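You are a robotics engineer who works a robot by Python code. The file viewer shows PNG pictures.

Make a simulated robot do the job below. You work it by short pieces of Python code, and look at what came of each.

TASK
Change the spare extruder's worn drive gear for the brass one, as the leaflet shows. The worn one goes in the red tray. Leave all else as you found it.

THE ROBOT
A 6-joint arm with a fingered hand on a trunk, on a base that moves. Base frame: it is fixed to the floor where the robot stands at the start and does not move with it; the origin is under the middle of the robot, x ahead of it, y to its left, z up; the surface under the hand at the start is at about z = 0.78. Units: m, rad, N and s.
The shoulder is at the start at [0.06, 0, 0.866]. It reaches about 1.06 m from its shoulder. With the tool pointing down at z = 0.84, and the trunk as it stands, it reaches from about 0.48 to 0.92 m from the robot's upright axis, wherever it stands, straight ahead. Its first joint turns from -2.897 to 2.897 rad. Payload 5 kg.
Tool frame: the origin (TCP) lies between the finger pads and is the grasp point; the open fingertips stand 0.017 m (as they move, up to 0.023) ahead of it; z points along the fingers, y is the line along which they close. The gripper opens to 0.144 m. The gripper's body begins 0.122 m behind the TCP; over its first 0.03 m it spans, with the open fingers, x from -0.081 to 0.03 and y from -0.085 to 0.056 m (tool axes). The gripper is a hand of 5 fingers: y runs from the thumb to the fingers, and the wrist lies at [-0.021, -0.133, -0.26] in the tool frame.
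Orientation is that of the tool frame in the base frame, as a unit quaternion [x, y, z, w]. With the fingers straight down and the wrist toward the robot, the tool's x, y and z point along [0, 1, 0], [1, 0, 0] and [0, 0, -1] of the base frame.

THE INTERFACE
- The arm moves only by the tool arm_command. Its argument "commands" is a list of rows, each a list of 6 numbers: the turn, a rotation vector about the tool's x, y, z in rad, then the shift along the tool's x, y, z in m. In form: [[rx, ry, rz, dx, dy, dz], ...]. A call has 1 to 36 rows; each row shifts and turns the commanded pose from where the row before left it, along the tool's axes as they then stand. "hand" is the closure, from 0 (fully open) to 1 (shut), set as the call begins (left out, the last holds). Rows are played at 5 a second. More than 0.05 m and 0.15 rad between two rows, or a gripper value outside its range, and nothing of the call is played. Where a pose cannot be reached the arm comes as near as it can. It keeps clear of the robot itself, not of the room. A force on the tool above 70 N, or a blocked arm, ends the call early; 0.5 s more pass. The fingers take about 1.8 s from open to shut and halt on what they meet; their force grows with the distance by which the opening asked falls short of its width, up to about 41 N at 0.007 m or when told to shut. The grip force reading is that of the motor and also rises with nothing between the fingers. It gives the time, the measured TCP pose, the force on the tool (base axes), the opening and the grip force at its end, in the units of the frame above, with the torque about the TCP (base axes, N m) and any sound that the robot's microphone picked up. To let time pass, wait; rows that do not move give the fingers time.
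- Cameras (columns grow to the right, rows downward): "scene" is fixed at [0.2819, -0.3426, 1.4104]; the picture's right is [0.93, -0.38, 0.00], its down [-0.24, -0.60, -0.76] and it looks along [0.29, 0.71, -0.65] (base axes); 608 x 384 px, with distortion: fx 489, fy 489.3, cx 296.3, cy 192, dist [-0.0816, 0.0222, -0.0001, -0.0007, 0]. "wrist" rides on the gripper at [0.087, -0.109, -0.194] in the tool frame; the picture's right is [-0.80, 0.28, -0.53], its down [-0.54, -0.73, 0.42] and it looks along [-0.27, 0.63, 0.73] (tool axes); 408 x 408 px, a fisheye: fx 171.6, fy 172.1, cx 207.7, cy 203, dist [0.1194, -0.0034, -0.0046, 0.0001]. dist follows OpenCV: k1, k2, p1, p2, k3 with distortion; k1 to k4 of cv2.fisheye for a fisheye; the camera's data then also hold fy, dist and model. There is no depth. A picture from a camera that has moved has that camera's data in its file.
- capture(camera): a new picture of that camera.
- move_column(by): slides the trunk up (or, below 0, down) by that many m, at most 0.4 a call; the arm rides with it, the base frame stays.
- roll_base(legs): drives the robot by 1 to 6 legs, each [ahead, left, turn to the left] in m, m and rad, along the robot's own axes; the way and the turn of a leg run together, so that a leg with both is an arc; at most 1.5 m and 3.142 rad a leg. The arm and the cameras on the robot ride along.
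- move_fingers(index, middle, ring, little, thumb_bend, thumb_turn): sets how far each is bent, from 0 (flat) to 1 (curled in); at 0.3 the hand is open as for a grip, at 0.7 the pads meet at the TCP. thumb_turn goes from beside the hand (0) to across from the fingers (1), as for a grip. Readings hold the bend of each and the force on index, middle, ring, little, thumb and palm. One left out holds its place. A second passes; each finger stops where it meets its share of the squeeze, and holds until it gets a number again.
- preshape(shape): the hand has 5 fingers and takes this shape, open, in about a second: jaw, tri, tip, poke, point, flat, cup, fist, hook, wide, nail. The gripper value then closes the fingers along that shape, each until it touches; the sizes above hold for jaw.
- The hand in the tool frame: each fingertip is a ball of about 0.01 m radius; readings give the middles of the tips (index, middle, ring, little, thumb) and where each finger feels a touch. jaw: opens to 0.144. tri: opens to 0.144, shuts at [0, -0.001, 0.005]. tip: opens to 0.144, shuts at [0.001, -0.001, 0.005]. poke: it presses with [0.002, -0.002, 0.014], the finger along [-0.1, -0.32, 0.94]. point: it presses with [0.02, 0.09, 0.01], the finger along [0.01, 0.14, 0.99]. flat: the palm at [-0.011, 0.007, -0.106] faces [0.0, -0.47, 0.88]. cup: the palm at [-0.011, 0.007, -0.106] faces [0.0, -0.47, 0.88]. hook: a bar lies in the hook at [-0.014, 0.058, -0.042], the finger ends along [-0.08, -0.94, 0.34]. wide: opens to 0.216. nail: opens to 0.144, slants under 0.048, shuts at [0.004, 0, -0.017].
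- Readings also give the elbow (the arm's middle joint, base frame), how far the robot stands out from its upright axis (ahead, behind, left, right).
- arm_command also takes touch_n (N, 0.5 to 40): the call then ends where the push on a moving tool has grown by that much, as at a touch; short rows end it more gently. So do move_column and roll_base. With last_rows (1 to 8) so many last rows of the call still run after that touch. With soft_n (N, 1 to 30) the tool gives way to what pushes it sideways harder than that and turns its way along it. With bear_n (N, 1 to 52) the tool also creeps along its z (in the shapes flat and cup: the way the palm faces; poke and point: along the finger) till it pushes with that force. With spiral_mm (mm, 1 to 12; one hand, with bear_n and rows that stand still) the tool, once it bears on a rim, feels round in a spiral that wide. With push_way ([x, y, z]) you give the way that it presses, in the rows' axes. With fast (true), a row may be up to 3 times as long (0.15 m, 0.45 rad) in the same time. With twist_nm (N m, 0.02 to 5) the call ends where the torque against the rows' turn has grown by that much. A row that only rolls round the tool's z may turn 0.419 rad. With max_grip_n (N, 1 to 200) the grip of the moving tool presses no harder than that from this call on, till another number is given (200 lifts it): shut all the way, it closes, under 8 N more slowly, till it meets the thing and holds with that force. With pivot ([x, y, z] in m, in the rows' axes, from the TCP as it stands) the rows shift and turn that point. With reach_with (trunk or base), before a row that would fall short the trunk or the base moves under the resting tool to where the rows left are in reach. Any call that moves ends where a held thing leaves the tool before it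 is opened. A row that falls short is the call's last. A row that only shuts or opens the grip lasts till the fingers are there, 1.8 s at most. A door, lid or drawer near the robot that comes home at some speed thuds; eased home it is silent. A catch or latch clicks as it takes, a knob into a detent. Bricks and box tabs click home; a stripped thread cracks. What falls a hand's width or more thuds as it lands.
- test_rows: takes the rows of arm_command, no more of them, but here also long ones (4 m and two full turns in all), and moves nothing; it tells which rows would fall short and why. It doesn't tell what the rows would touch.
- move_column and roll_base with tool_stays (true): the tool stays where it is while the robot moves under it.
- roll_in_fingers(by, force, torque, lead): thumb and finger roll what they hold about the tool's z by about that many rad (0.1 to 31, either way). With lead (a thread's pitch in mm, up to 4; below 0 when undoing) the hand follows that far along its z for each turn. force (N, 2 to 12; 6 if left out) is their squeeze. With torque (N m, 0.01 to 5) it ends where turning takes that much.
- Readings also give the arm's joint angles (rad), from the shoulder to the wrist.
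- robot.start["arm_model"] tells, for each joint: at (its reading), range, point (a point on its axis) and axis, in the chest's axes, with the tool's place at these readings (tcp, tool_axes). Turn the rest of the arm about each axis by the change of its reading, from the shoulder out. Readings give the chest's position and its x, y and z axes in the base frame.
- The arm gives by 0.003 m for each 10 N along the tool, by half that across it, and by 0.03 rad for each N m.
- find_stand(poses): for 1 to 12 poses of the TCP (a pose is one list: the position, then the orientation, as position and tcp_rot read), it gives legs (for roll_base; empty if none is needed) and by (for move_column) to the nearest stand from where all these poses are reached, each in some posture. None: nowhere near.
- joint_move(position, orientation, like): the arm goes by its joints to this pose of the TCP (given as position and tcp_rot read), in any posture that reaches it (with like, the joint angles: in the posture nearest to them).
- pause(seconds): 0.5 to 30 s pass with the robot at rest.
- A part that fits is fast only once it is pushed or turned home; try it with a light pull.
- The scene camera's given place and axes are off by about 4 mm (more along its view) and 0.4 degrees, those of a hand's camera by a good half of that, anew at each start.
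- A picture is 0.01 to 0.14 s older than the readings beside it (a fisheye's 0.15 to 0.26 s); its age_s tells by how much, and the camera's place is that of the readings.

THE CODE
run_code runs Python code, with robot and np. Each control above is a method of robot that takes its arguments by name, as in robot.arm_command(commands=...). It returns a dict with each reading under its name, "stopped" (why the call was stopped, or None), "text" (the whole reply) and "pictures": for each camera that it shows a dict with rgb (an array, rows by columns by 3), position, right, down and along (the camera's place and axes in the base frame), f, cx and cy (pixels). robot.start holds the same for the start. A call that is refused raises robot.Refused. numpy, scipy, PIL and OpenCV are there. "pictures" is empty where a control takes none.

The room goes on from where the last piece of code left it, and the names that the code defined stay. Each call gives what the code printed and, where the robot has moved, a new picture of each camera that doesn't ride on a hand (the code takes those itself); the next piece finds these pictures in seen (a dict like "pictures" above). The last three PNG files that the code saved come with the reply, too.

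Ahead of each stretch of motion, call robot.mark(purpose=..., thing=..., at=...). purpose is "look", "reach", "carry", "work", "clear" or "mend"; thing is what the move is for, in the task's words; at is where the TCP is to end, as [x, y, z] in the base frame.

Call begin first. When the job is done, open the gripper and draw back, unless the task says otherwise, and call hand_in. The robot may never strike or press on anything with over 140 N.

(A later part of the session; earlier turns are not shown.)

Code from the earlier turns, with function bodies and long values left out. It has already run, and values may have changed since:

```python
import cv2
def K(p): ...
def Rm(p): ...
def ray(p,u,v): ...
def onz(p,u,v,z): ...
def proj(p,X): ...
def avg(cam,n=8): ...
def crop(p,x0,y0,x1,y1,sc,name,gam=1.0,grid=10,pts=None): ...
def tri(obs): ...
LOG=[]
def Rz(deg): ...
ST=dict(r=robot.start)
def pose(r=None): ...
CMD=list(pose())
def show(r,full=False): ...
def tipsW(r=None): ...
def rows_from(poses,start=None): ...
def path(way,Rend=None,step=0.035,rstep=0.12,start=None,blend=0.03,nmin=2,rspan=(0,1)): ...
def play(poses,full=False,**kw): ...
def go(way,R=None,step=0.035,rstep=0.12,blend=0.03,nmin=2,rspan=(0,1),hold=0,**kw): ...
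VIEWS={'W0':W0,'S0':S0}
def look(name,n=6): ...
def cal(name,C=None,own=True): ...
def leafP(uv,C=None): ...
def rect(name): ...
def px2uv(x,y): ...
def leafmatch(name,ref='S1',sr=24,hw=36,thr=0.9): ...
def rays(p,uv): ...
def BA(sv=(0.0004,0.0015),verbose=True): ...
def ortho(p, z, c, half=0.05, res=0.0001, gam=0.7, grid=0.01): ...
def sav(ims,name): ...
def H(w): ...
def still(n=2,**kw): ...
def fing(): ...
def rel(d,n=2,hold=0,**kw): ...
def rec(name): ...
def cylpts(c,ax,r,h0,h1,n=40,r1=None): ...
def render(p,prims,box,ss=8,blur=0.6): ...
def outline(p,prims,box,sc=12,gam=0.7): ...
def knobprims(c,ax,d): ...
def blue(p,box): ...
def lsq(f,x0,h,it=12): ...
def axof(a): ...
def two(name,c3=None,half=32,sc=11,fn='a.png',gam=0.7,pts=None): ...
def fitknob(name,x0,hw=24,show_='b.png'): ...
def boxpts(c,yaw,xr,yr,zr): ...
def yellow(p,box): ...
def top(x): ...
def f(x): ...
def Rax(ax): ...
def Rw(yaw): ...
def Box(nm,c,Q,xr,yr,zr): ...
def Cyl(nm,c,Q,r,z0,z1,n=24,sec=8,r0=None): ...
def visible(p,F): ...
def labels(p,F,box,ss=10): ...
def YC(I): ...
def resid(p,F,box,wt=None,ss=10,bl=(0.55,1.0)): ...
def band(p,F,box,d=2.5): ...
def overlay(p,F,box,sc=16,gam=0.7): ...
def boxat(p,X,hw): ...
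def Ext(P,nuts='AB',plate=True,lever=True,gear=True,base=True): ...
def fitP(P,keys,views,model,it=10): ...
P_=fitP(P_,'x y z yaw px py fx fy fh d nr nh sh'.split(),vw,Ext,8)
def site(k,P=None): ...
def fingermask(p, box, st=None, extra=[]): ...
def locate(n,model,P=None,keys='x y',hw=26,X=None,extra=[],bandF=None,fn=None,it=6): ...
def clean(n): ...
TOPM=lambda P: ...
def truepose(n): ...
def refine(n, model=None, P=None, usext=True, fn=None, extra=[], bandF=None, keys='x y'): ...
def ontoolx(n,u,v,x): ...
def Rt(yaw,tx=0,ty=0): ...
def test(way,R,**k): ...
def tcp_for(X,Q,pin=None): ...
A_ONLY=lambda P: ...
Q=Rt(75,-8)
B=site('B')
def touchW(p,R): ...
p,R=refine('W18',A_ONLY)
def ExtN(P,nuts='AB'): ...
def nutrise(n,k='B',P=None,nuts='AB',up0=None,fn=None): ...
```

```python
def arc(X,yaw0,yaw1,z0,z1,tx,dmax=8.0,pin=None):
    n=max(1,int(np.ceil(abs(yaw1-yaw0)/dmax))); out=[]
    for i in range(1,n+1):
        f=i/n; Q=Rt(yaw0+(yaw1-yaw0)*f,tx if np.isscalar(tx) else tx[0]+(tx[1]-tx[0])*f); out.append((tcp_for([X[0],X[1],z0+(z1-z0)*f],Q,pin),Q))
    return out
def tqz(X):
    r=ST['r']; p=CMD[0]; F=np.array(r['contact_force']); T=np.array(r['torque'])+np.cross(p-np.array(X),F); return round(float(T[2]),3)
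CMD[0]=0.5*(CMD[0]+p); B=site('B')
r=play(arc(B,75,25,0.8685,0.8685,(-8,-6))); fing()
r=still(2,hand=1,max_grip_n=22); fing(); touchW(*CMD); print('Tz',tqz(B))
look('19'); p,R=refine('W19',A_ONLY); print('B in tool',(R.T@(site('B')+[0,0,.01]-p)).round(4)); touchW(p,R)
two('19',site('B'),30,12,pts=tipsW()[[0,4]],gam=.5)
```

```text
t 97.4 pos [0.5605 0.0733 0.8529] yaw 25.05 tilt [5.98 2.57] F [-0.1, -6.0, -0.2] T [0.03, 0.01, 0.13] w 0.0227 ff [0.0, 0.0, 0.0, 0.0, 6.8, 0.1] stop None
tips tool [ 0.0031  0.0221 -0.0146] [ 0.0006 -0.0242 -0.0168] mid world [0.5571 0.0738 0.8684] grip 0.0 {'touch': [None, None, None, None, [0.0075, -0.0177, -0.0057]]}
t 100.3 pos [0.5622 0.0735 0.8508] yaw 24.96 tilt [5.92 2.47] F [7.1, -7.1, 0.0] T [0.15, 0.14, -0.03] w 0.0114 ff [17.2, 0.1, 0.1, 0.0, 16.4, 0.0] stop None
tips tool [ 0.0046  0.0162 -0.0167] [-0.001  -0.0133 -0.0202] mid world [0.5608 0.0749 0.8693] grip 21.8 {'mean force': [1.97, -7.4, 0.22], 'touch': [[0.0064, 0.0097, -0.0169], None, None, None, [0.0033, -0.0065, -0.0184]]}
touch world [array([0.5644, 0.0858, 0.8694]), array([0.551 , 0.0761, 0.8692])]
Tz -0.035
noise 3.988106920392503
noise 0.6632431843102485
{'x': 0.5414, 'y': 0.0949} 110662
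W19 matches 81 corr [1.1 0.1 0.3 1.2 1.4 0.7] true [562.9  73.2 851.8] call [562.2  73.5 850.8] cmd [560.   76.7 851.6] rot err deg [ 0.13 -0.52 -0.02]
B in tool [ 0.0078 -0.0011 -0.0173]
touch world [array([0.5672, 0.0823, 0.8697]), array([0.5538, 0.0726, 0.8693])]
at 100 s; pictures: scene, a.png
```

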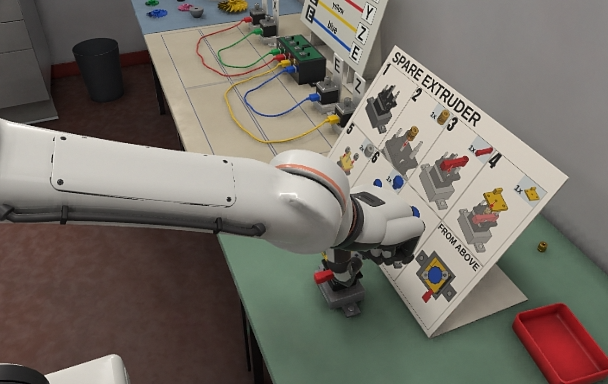

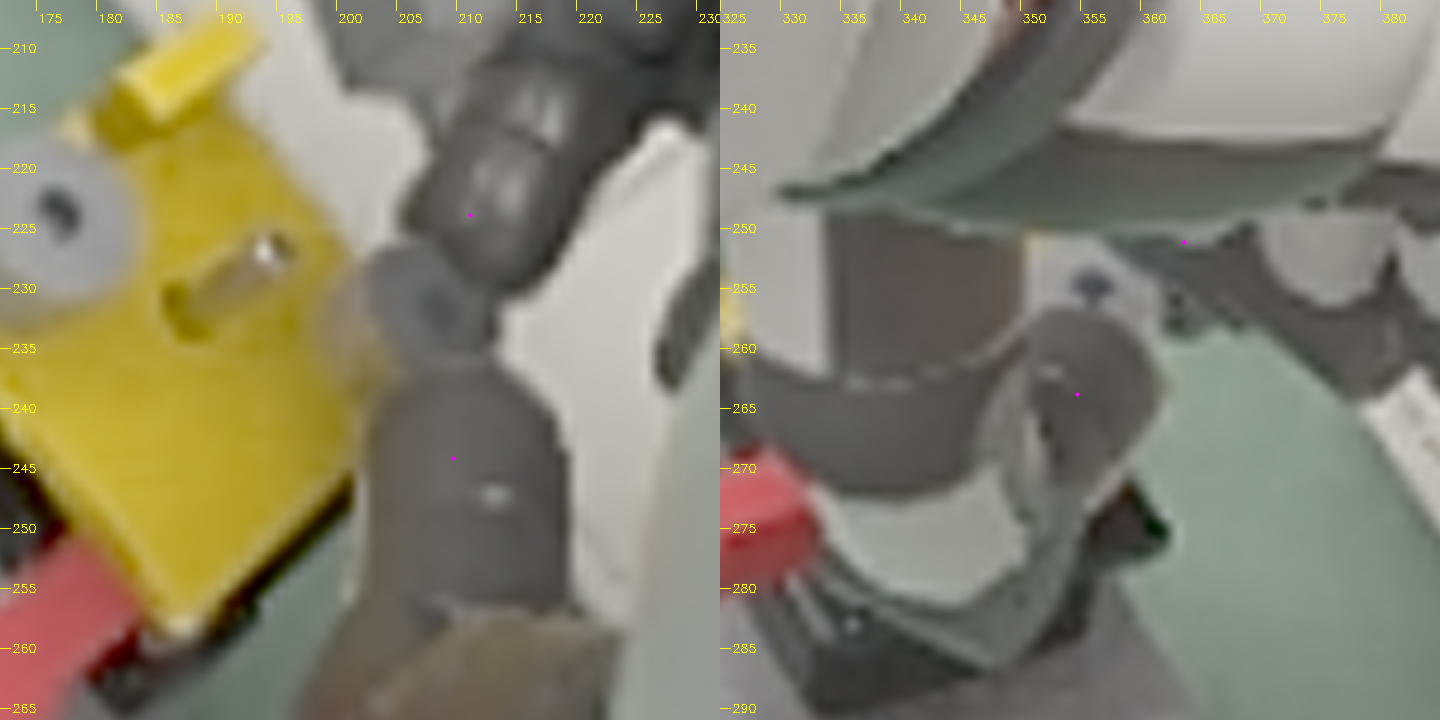

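```python
def spot(n,u,v,r=2.6):
    I=YC(VIEWS[n]['rgb'])[...,0]; gy,gx=np.mgrid[:I.shape[0],:I.shape[1]]
    for i in range(4):
        m=np.hypot(gx-u,gy-v)<r; bg=np.percentile(I[m],80); w=np.clip(bg-I,0,None)**2*m; u,v=(w*gx).sum()/w.sum(),(w*gy).sum()/w.sum()
    return round(u,2),round(v,2),round(bg-I[m].min())
for n in ('S0','S2','S3','S5','S8','S19'): print(n,spot(n,355.8,255.2))
print(proj(cal('S1'),[site('B')+[0,0,.013],site('B')+[0,0,.014]]))
sav([crop(VIEWS[n],345,245,367,267,30,None,0.7,2) for n in ('S8','S19')],'a.png')
print(LOG[-1].keys())
```

```text
S0 (np.float64(355.84), np.float64(255.14), 88)
S2 (np.float64(355.8), np.float64(255.23), 68)
S3 (np.float64(355.95), np.float64(255.25), 57)
S5 (np.float64(355.99), np.float64(255.26), 85)
S8 (np.float64(356.0), np.float64(255.26), 99)
S19 (np.float64(355.94), np.float64(256.08), 47)
[[355.78138716 255.10011342]
 [355.84062703 254.64366735]]
dict_keys(['stopped', 'text', 'time_s', 'position', 'tcp_rot', 'contact_force', 'mean force', 'torque', 'width', 'finger_force', 'shape', 'bend', 'finger forces', 'fingertips', 'touch', 'joint angles', 'elbow', "joints allow a turn about the tool's z of", 'trunk travel left (down, up)', 'robot x, y, heading', 'stands out', 'chest position', 'chest axes'])
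at 100 s; pictures: a.png
```

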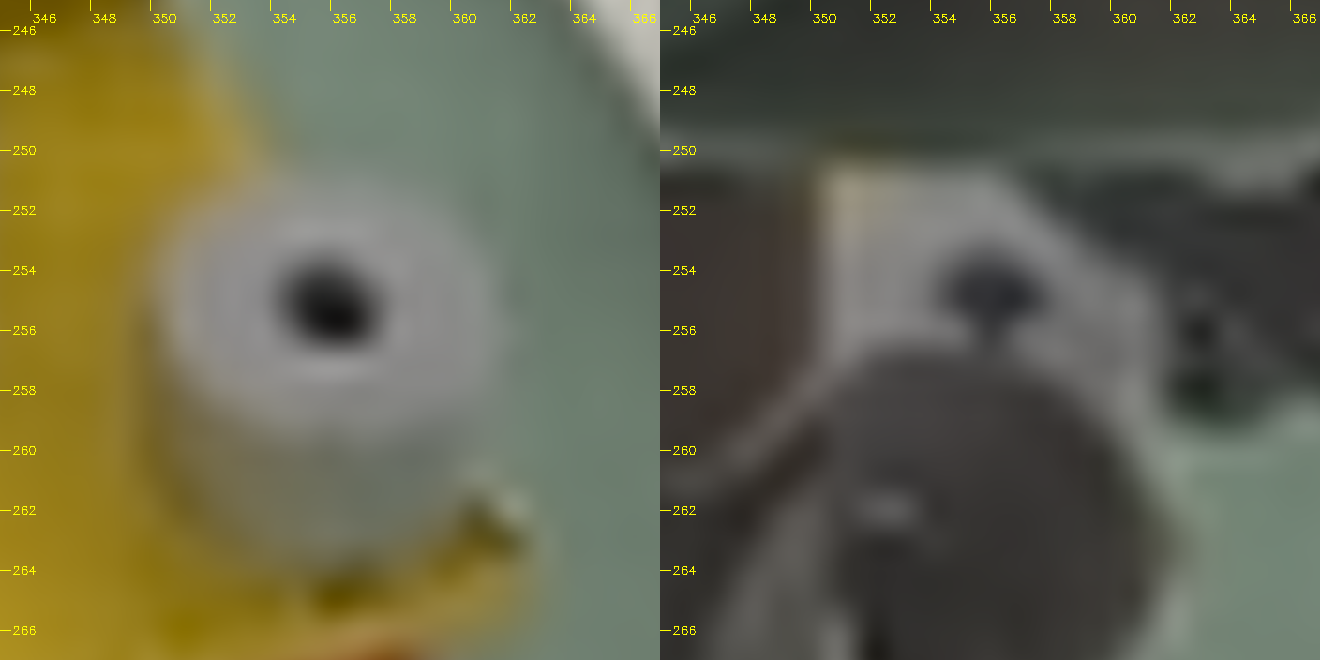

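```python
Q=Rt(45,-5); B=site('B')
c0,Q0=CMD
r=play([(c0,Q0),(c0+[0,0,0.0035],Q0)]+arc(B,25,45,0.872,0.870,(-6,-5),dmax=7),hand=H(0.021)); fing()
look('20'); p,R=refine('W20',A_ONLY); print('B in tool',(R.T@(site('B')+[0,0,.01]-p)).round(4)); touchW(p,R); nutrise('W20','B',up0=0.001)
two('20',site('B'),30,12,pts=tipsW()[[0,4]],gam=.5)
```

```text
t 103.9 pos [0.5618 0.0767 0.8526] yaw 45.30 tilt [3.9  3.47] F [0.0, -0.3, 0.8] T [0.01, -0.03, 0.05] w 0.0222 ff [0.0, 0.0, 0.0, 0.1, 0.0, 0.1] stop None
tips tool [ 0.0043  0.0209 -0.016 ] [ 0.0019 -0.0223 -0.0176] mid world [0.558  0.0774 0.8692] grip 0.1 {}
noise 3.1956556832009646
noise 0.6628189901799587
{'x': 0.5427, 'y': 0.0946} 150280
W20 matches 63 corr [ 0.6  0.3  1.6  0.5 -2.9 -5.3] true [561.5  76.8 854.3] call [561.8  76.7 852.6] cmd [560.4  77.7 853.1] rot err deg [-0.07 -0.52 -0.05]
B in tool [ 0.0048 -0.0003 -0.0146]
W20 B rise mm 1.24 (1.4)
at 104 s; pictures: scene, a.png
```

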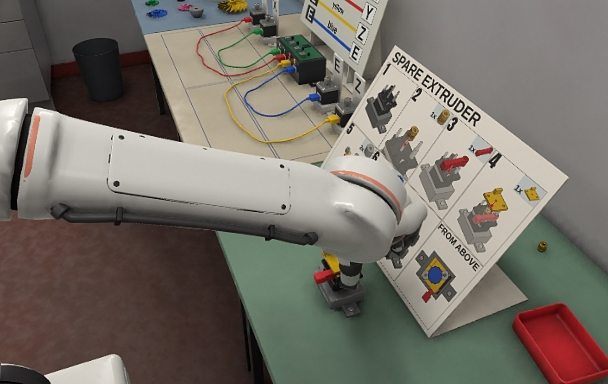

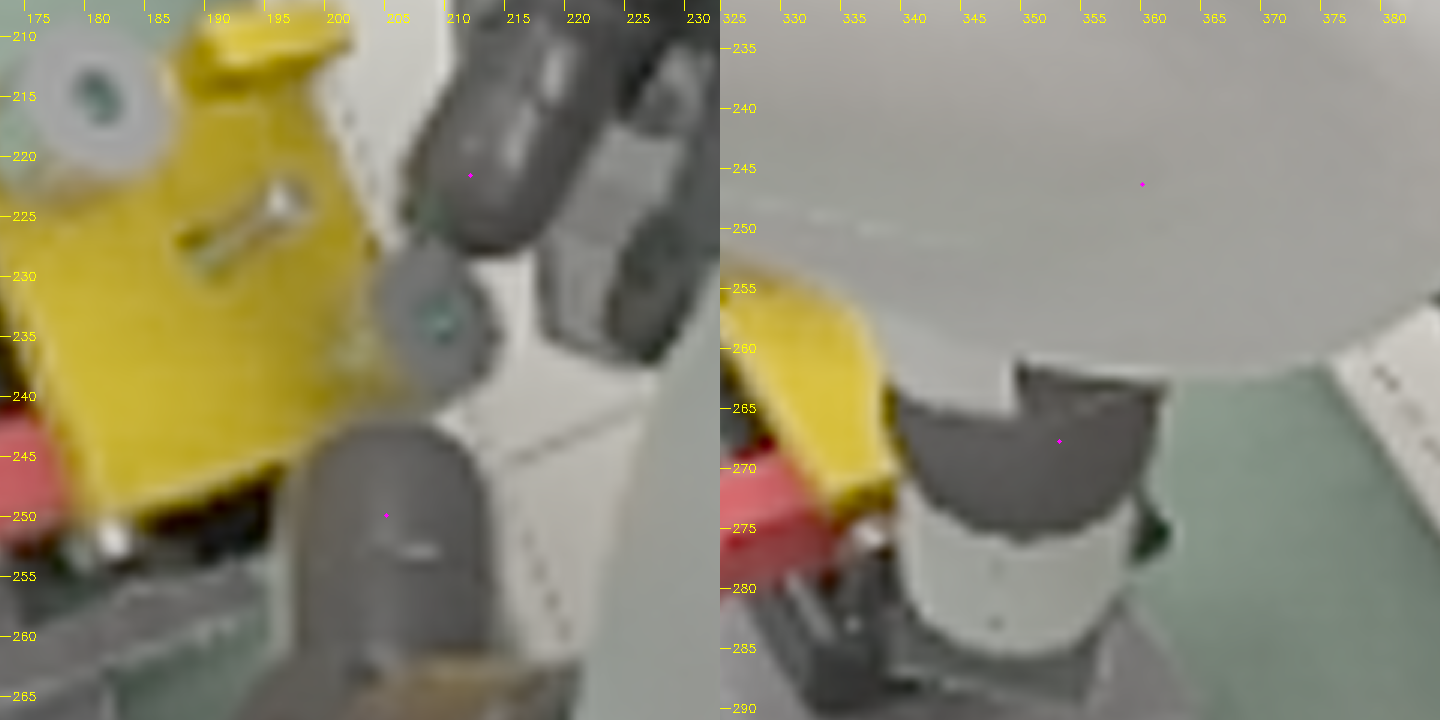

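```python
tgt=CMD[0].copy(); CMD[0]=p.copy()
r=go([tgt+[0,0,0.0003]],nmin=1)
r=show(robot.roll_in_fingers(by=-6.0,force=6)); print(r['text'][-200:]); fing()
look('21'); p,R=refine('W21',A_ONLY); print('B in tool',(R.T@(site('B')+[0,0,.01]-p)).round(4)); touchW(p,R); nutrise('W21','B',up0=0.002,fn='b.png')
two('21',site('B'),30,12,pts=tipsW()[[0,4]],gam=.5)
```

```text
t 104.6 pos [0.5584 0.0772 0.8528] yaw 45.05 tilt [3.91 3.46] F [-0.1, 1.0, 0.7] T [-0.01, 0.03, 0.0] w 0.0229 ff [0.0, 0.0, 0.0, 0.1, 1.5, 0.0] stop None
t 127.6 pos [0.5585 0.077  0.8525] yaw 45.05 tilt [3.91 3.46] F [-0.3, 0.6, 0.4] T [0.0, -0.01, 0.02] w 0.0209 ff [0.1, 0.0, 0.0, 0.0, 0.0, 0.1] stop None
]
stands out: [0.637, 0.319, 0.319, 0.319]
chest position: [0.0012, -0.0, 0.866]
chest axes: [[1.0, -0.0001, -0.0006], [0.0001, 1.0, -0.0004], [0.0006, 0.0004, 1.0]]
fingers rolled: -5.969
strokes: 10
tips tool [ 0.003   0.0216 -0.0147] [ 0.0022 -0.0222 -0.0186] mid world [0.5553 0.0776 0.869 ] grip 0.0 {'mean force': [1.95, 1.7, 0.31]}
noise 3.4183087018427547
noise 0.663095472745445
{'x': 0.5416, 'y': 0.0952} 143012
W21 matches 62 corr [ 0.  -0.2  0.5  0.8  0.   1.4] true [560.2  77.7 852.2] call [558.5  77.  852.5] cmd [560.4  77.7 853.4] rot err deg [ 0.09 -0.33  0.09]
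B in tool [ 0.0032  0.0002 -0.0167]
W21 B rise mm 2.29 (2.4)
at 128 s; pictures: scene, b.png, a.png
```

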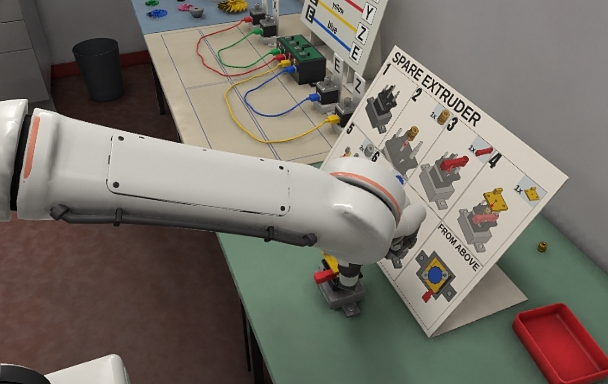

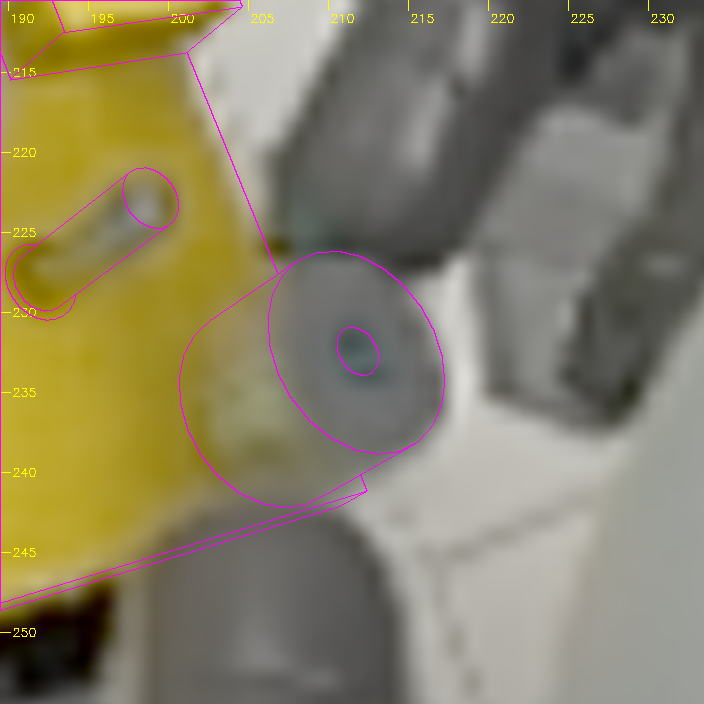

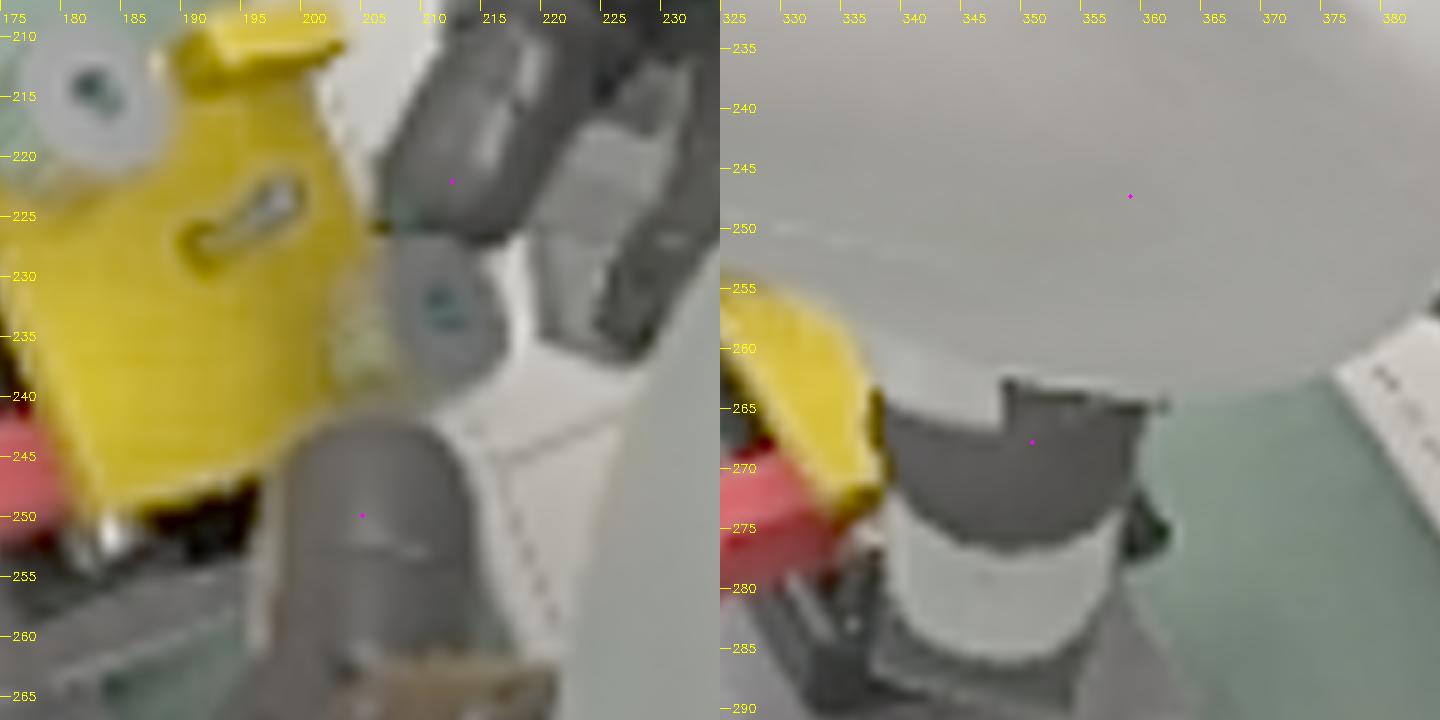

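```python
CMD[0]=p.copy()
r=show(robot.roll_in_fingers(by=-12.0,force=6,lead=-1.25)); print(r['text'][-260:]); fing()
look('22'); p,R=refine('W22',A_ONLY); print('B in tool',(R.T@(site('B')+[0,0,.01]-p)).round(4)); touchW(p,R); nutrise('W22','B',up0=0.0023+p[2]-0.8522,fn='b.png')
two('22',site('B'),30,12,pts=tipsW()[[0,4]],gam=.5)
```

```text
t 182.9 pos [0.5538 0.0798 0.8669] yaw 37.11 tilt [5.16 3.18] F [0.2, 0.1, 0.4] T [-0.03, -0.05, -0.02] w 0.0001 ff [0.0, 0.0, 0.0, 0.0, 0.0, 0.0] stop the grip shut on nothing
 heading: [-0.0028, 0.002, 0.002]
stands out: [0.622, 0.319, 0.319, 0.319]
chest position: [0.0011, 0.0001, 0.866]
chest axes: [[1.0, 0.0, -0.0005], [0.0, 1.0, -0.0004], [0.0005, 0.0004, 1.0]]
fingers rolled: -3.997
strokes: 5
stopped: the grip shut on nothing
tips tool [ 0.0056  0.0023 -0.0171] [ 0.0015 -0.0112 -0.0173] mid world [0.5466 0.079  0.8835] grip 29.0 {'mean force': [-3.65, -2.43, 0.08]}
noise 2.310087632274518
noise 0.721724886591551
{'x': 0.541, 'y': 0.0952} 70410
W22 matches 66 corr [ 1.6 -0.2 -0.2  0.3  1.8  2.1] true [554.   80.4 867.1] call [553.8  79.8 866.9] cmd [560.2  77.7 852.2] rot err deg [ 0.31 -1.1  -7.99]
B in tool [-0.0028  0.0017 -0.0015]
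W22 B rise mm 16.71 (16.6)
at 183 s; pictures: scene, b.png, a.png
```

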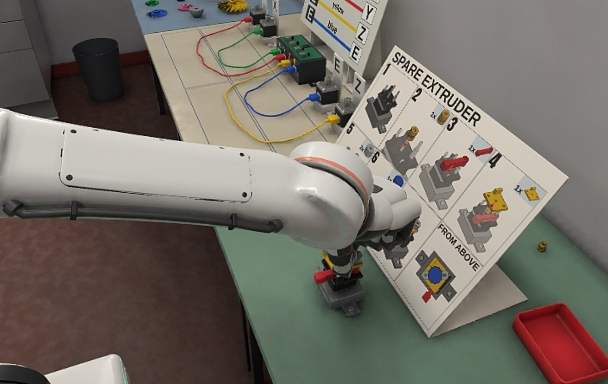

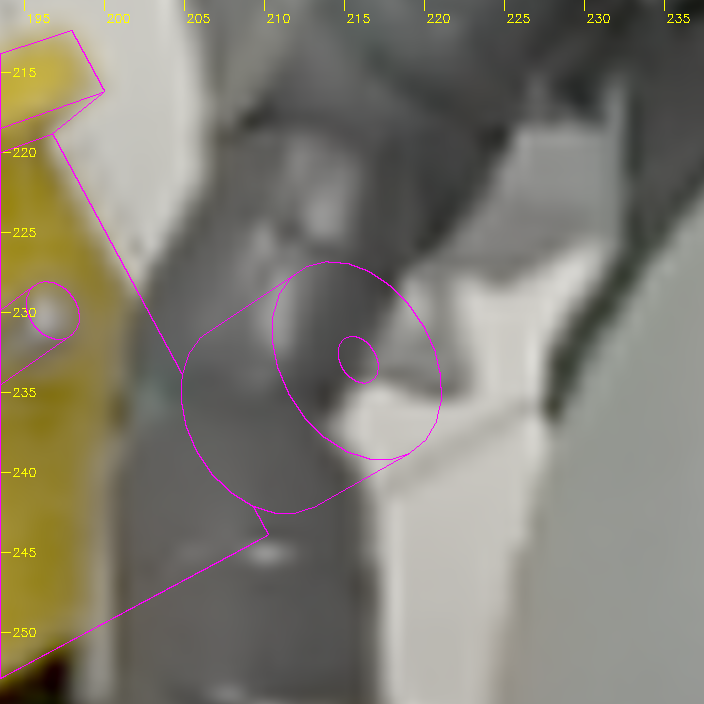

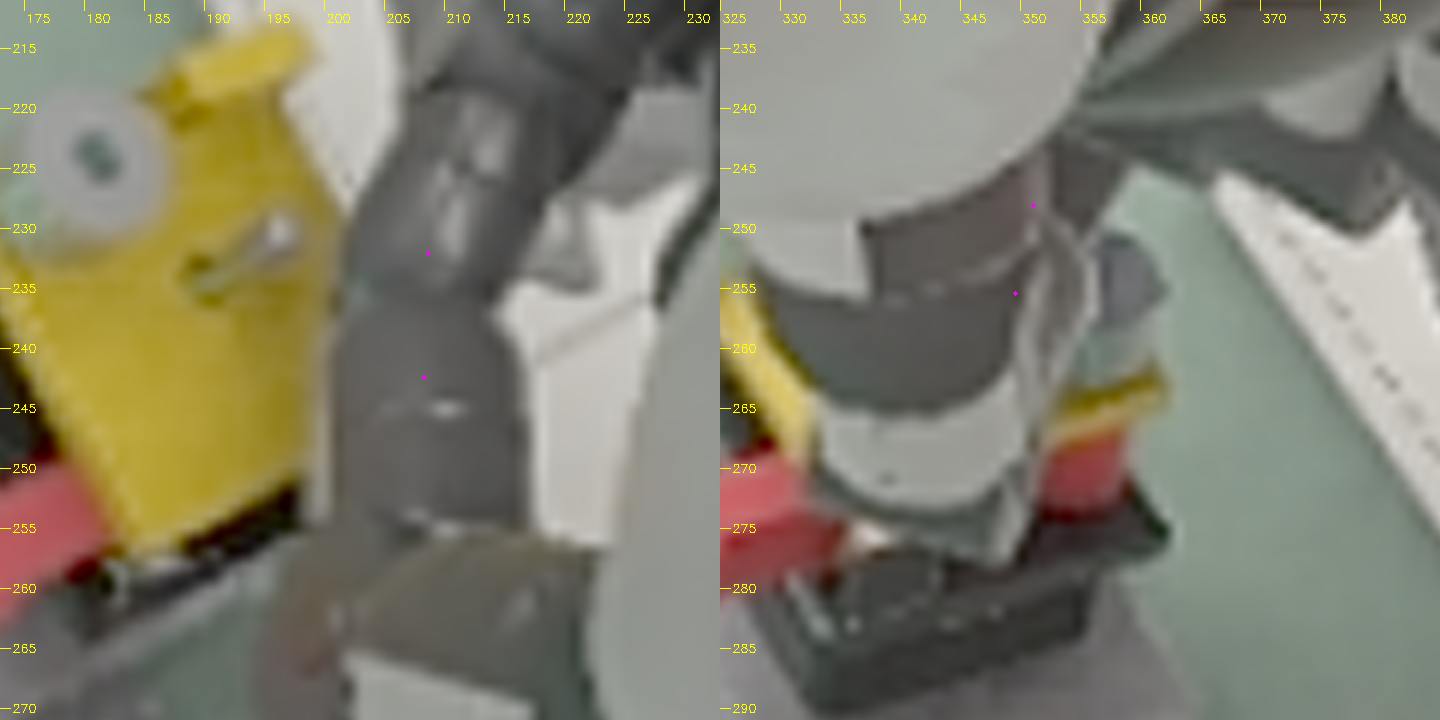

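```python
import scipy.sparse as sp, scipy.sparse.linalg as spl
def superres(u0,u1,v0,v1,names,res=0.0004,lam=0.08,sig=0.5):
    gu,gv=np.meshgrid(np.arange(u0,u1,res),np.arange(v1,v0,-res)); Hh,Ww=gu.shape; X=leafP(np.c_[gu.ravel(),gv.ravel()]); N=gu.size
    As=[];bs=[];ref=None
    for n in names:
        p=cal(n); uv=proj(p,X); rows=[];cols=[];vals=[]
        iu=np.round(uv).astype(int)
        for dx in (-1,0,1):
            for dy in (-1,0,1):
                q=iu+[dx,dy]; rows.append(q[:,1]*1000+q[:,0]); cols.append(np.arange(N)); vals.append(np.exp(-((q-uv)**2).sum(1)/2/sig**2))
        rows=np.concatenate(rows); un,inv=np.unique(rows,return_inverse=True)
        A=sp.csr_matrix((np.concatenate(vals),(inv,np.concatenate(cols))),shape=(len(un),N)); s=np.asarray(A.sum(1)).ravel(); k=s>0.6*np.median(s)
        A=sp.diags(1/s[k])@A[k]; b=p['rgb'][un[k]//1000,un[k]%1000]; b=b/np.percentile(b,85,axis=0)*215
        As.append(A);bs.append(b)
    A=sp.vstack(As).tocsr();b=np.concatenate(bs)
    D=lambda n: sp.diags([-1,1],[0,1],shape=(n-1,n))
    Dm=sp.vstack([sp.kron(sp.eye(Hh),D(Ww)),sp.kron(D(Hh),sp.eye(Ww))])
    Mx=(A.T@A+lam**2*Dm.T@Dm).tocsr()
    o=np.stack([spl.cg(Mx,A.T@b[:,c],x0=np.full(N,b[:,c].mean()),maxiter=300)[0] for c in range(3)],1).reshape(Hh,Ww,3)
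    return np.clip(o,0,255).astype(np.uint8)
o=superres(0.01,0.215,0.135,0.275,['S1','W2','W3','W5','W6','W7','W8','W9','W10','W19'],lam=0.12)
sav(cv2.resize(o,None,fx=3.4,fy=3.4,interpolation=cv2.INTER_CUBIC),'a.png')
o=superres(0.21,0.315,0.135,0.275,['S1','W2','W3','W5','W8'],lam=0.12)
sav(cv2.resize(o,None,fx=3.4,fy=3.4,interpolation=cv2.INTER_CUBIC),'b.png')
o=superres(0.01,0.215,0.005,0.135,['S1','W2','W3','W5','W8'],lam=0.12)
sav(cv2.resize(o,None,fx=3.4,fy=3.4,interpolation=cv2.INTER_CUBIC),'c.png')
```

```text
at 183 s; pictures: a.png, b.png, c.png
```

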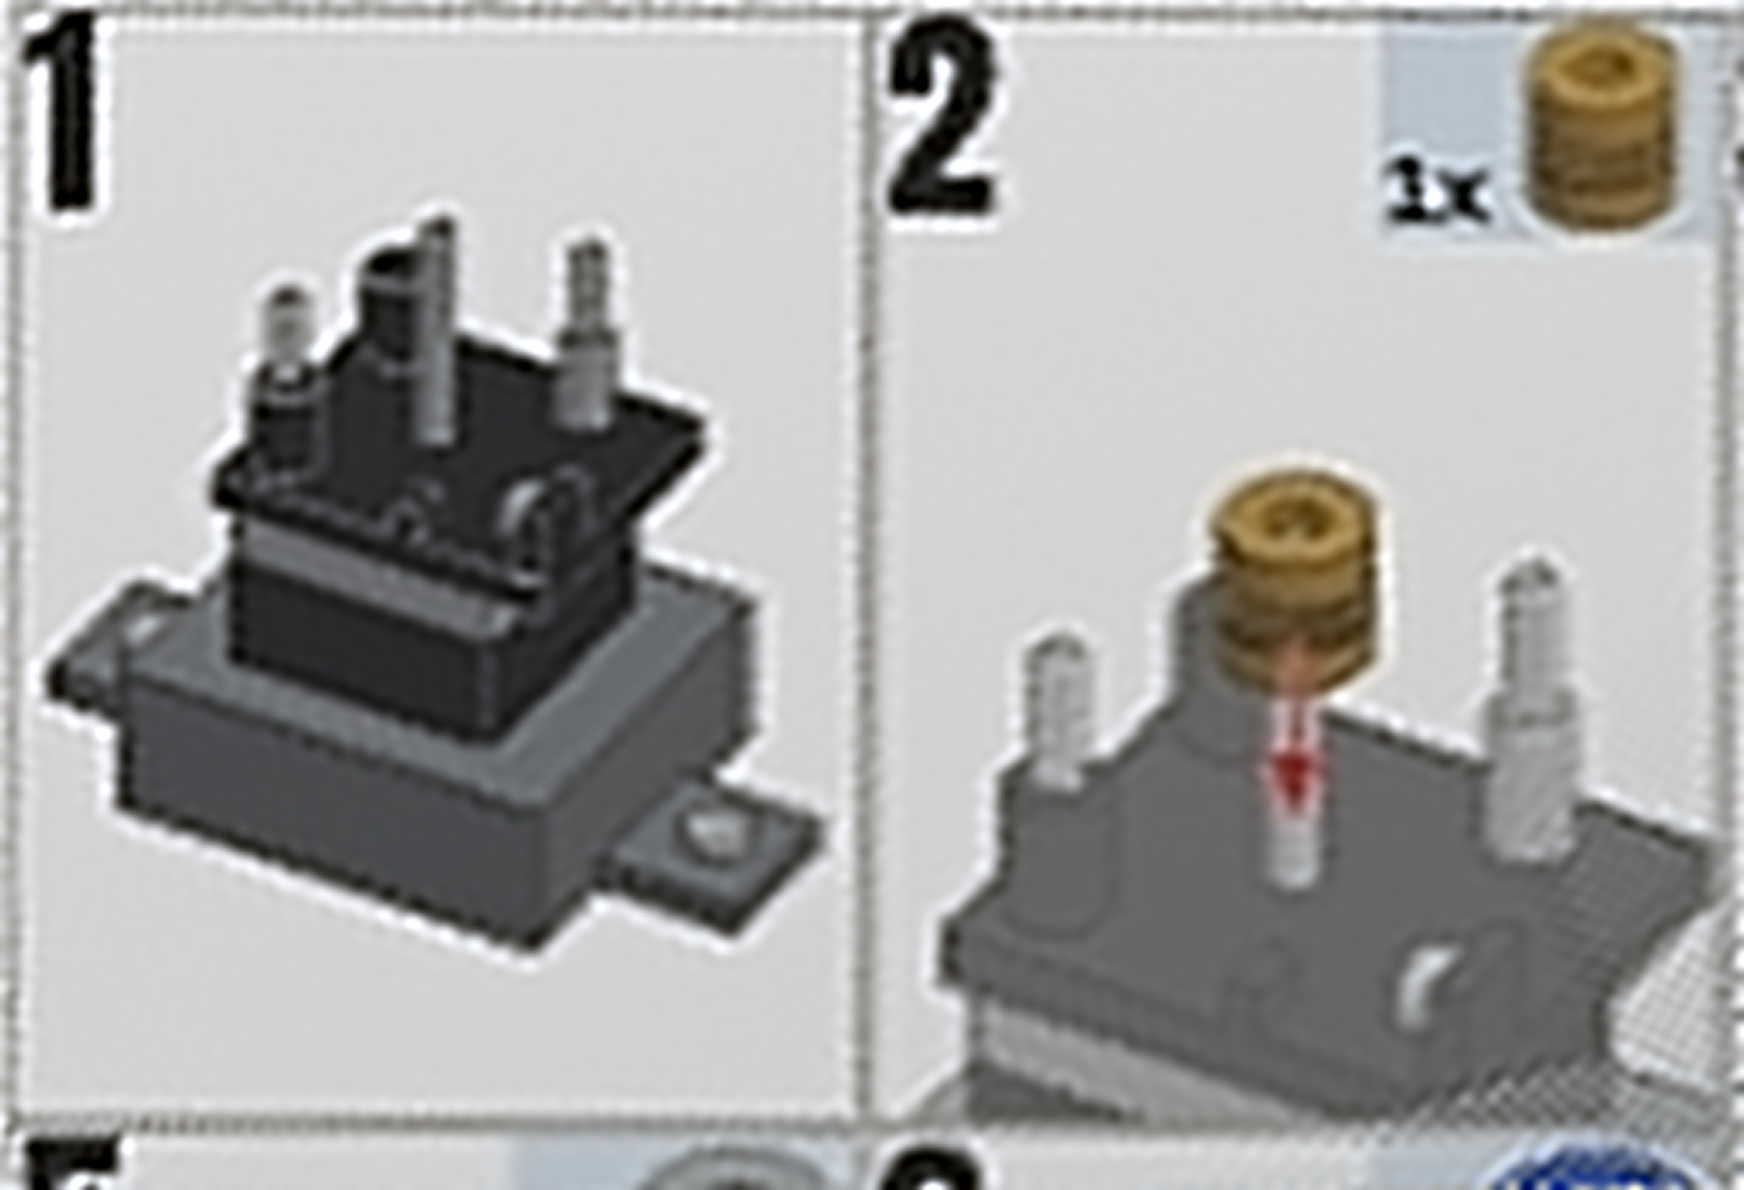

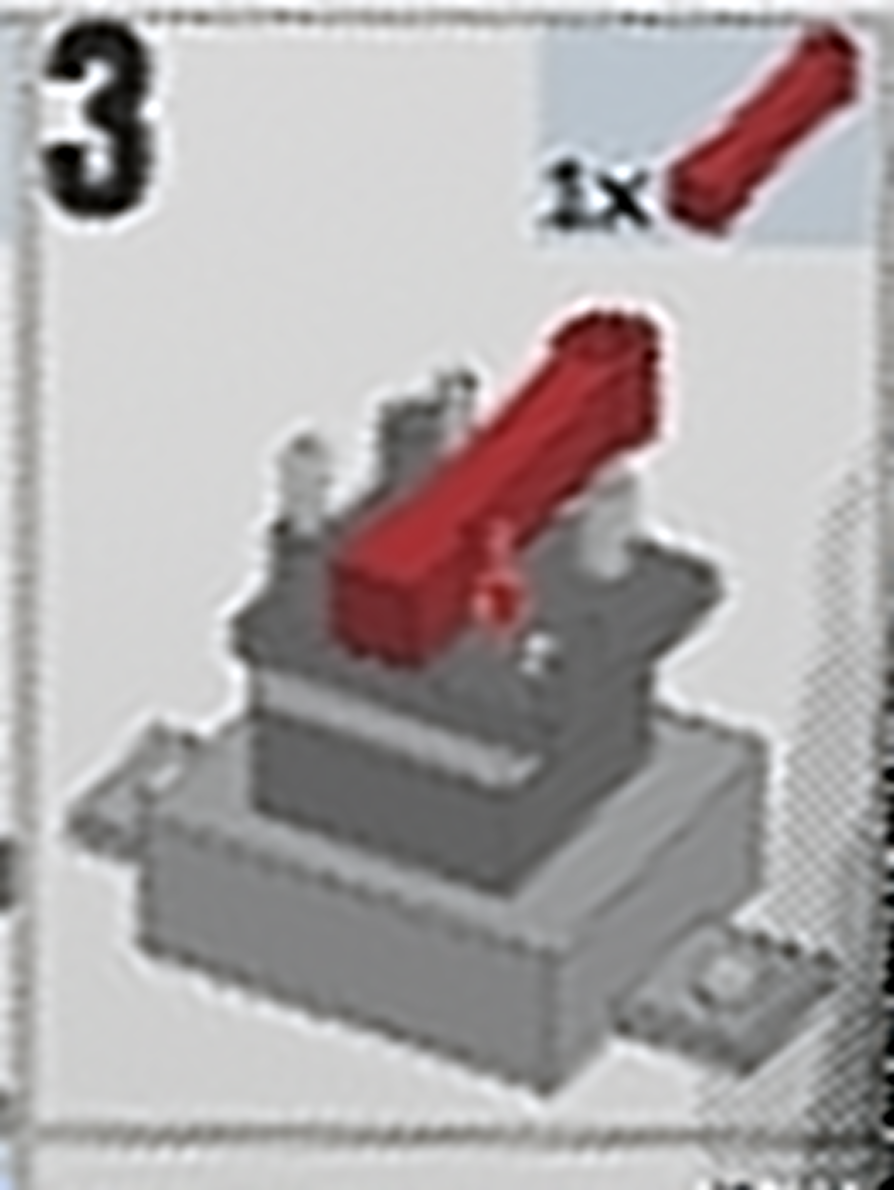

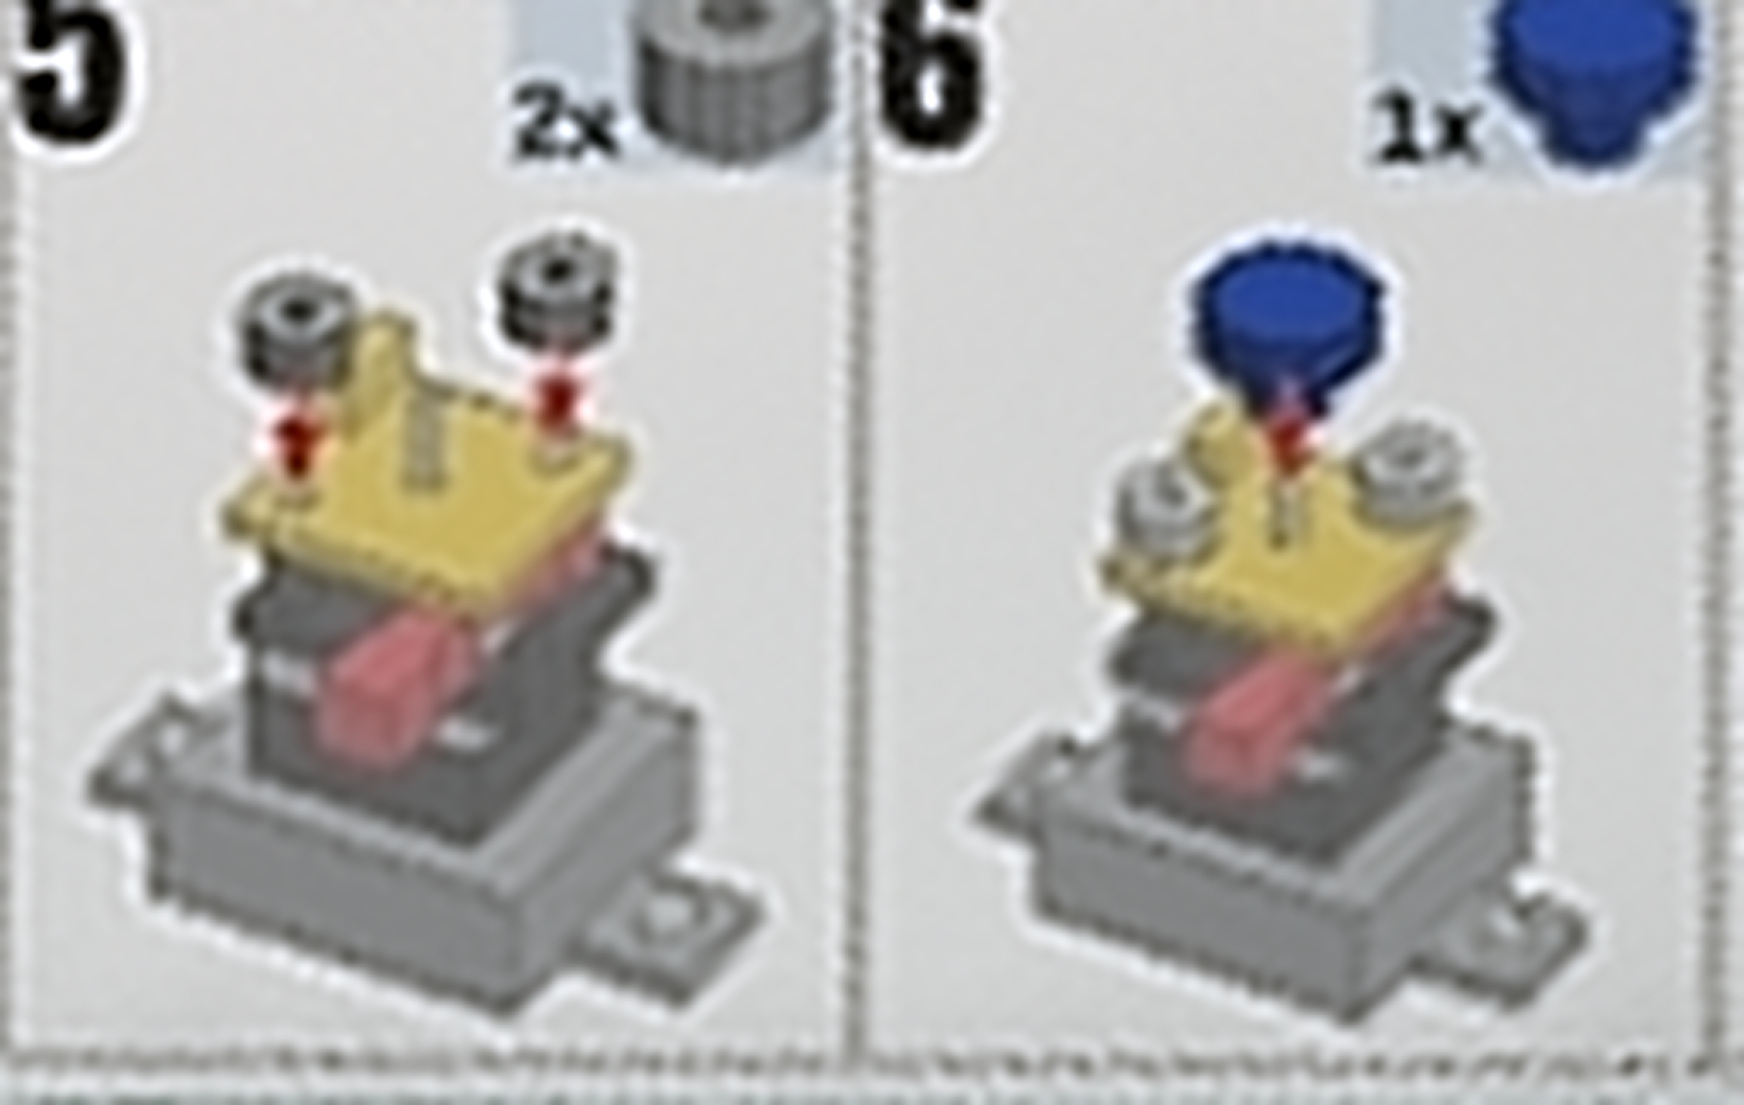

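```python
robot.mark(purpose='mend',thing='thumb nut (far right)',at=[0.56,0.078,0.856])
CMD[:]=p.copy(),R.copy()
r=play([(CMD[0]+[0.0005,-0.0005,0.003],CMD[1]),(CMD[0]+[0.002,-0.001,0.007],CMD[1])])
Q=Rt(45,-5); B=site('B')
r=go([tcp_for([B[0],B[1],0.890],Q)],Q,step=0.005,rstep=0.06,hand=H(0.023),nmin=4); fing()
look('23'); p,R=refine('W23',A_ONLY); print('B in tool',(R.T@(site('B')+[0,0,.01]-p)).round(4)); nutrise('W23','B',up0=0.003,fn='b.png')
two('23',site('B'),30,12,pts=tipsW()[[0,4]],gam=.5)
```

```text
t 184.1 pos [0.5566 0.0789 0.8737] yaw 36.95 tilt [5.12 3.07] F [-0.1, 0.7, 0.4] T [0.0, -0.02, 0.03] w 0.0001 ff [0.1, 0.0, 0.0, 0.0, 0.0, 0.0] stop None
t 185.4 pos [0.5594 0.0771 0.8724] yaw 44.92 tilt [3.23 3.61] F [0.9, -0.8, -0.2] T [-0.01, 0.0, -0.01] w 0.0237 ff [0.0, 0.1, 0.1, 0.0, 0.0, 0.0] stop None
tips tool [ 0.0032  0.0228 -0.0159] [ 0.0028 -0.0231 -0.0176] mid world [0.5562 0.0781 0.8891] grip 0.0 {}
noise 3.784730640565392
noise 0.6630041179677073
{'x': 0.5419, 'y': 0.0949} 137202
W23 matches 58 corr [ 0.4  0.7 -0.8  1.3  0.5  0. ] true [559.9  78.3 872.9] call [559.4  77.1 872.4] cmd [560.4  77.7 873.1] rot err deg [0.04 0.27 0.08]
B in tool [ 0.0027 -0.0019  0.004 ]
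W23 B rise mm 2.35 (2.4)
at 185 s; pictures: scene, b.png, a.png
```

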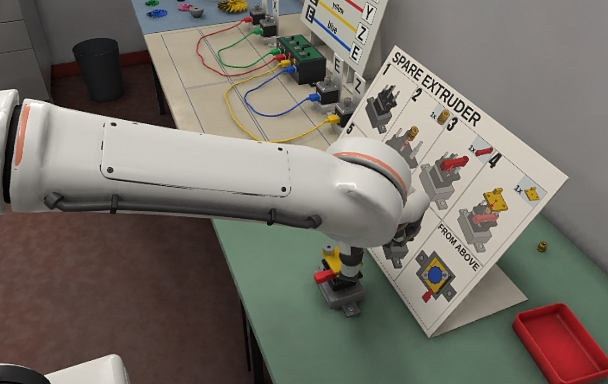

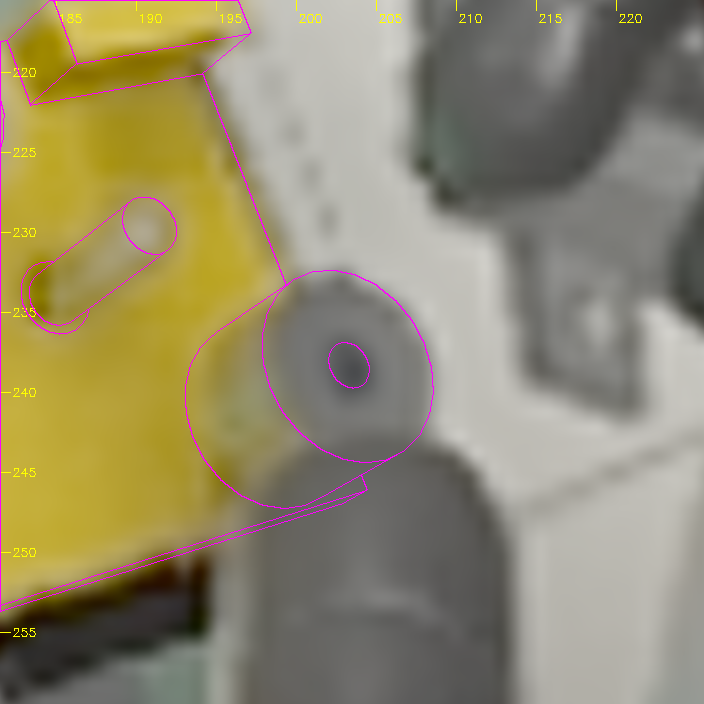

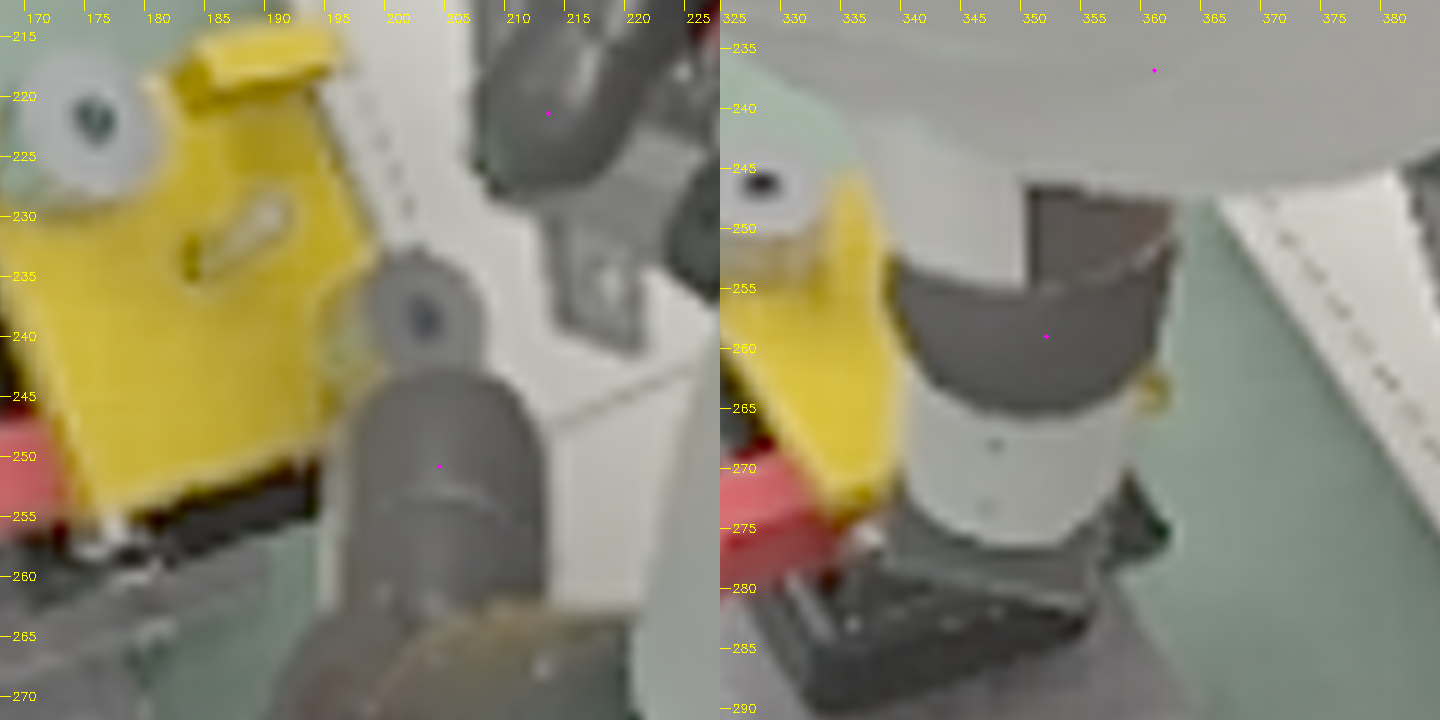

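```python
CMD[0]=0.4*CMD[0]+0.6*p
r=go([tcp_for([B[0],B[1],0.8702],Q)],Q,step=0.007); fing()
robot.mark(purpose='work',thing='thumb nut (far right)',at=[0.56,0.078,0.857])
ROLLED={'B':15.5}
def rollcheck(k,by,name,up0,force=6,nuts='AB',model=None,**kw):
    r=show(robot.roll_in_fingers(by=by,force=force,**kw)); ROLLED[k]=ROLLED.get(k,0)-r.get('fingers rolled',0); print('rolled',r.get('fingers rolled'),'strokes',r.get('strokes'),'total',ROLLED[k]); 
    look(name); p,R=refine('W'+name,model or A_ONLY); u=nutrise('W'+name,k,up0=up0,fn='b.png',nuts=nuts)
    print('nut head centre in tool',(R.T@(site(k)+[0,0,.008+u]-p)).round(4)); return p,R,u
p,R,u=rollcheck('B',-7,'24',0.0035)
```

```text
t 186.5 pos [0.5611 0.0767 0.8519] yaw 44.91 tilt [3.13 3.66] F [-0.5, -0.2, -0.7] T [0.02, 0.03, -0.02] w 0.0237 ff [0.1, 0.0, 0.0, 0.0, 0.0, 0.0] stop None
tips tool [ 0.0032  0.0228 -0.0159] [ 0.0028 -0.0231 -0.0176] mid world [0.558  0.0776 0.8686] grip 0.0 {}
t 209.4 pos [0.5609 0.0766 0.8522] yaw 44.92 tilt [3.19 3.51] F [0.6, 0.6, 0.4] T [-0.02, 0.02, -0.01] w 0.0216 ff [0.0, 0.0, 0.0, 0.0, 0.0, 0.1] stop None
rolled -6.946 strokes 10 total 22.445999999999998
noise 5.388072068763044
noise 0.6629336325092076
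{'x': 0.5416, 'y': 0.0951} 132807
W24 matches 63 corr [ 0.5 -0.   0.2 -0.7 -0.4  1.8] true [561.1  77.5 853.5] call [560.9  76.6 852.2] cmd [560.4  77.7 853.3] rot err deg [ 0.11  0.28 -0.07]
W24 B rise mm 3.40 (3.3)
nut head centre in tool [ 0.0042 -0.0005 -0.0168]
at 209 s; pictures: scene, b.png
```

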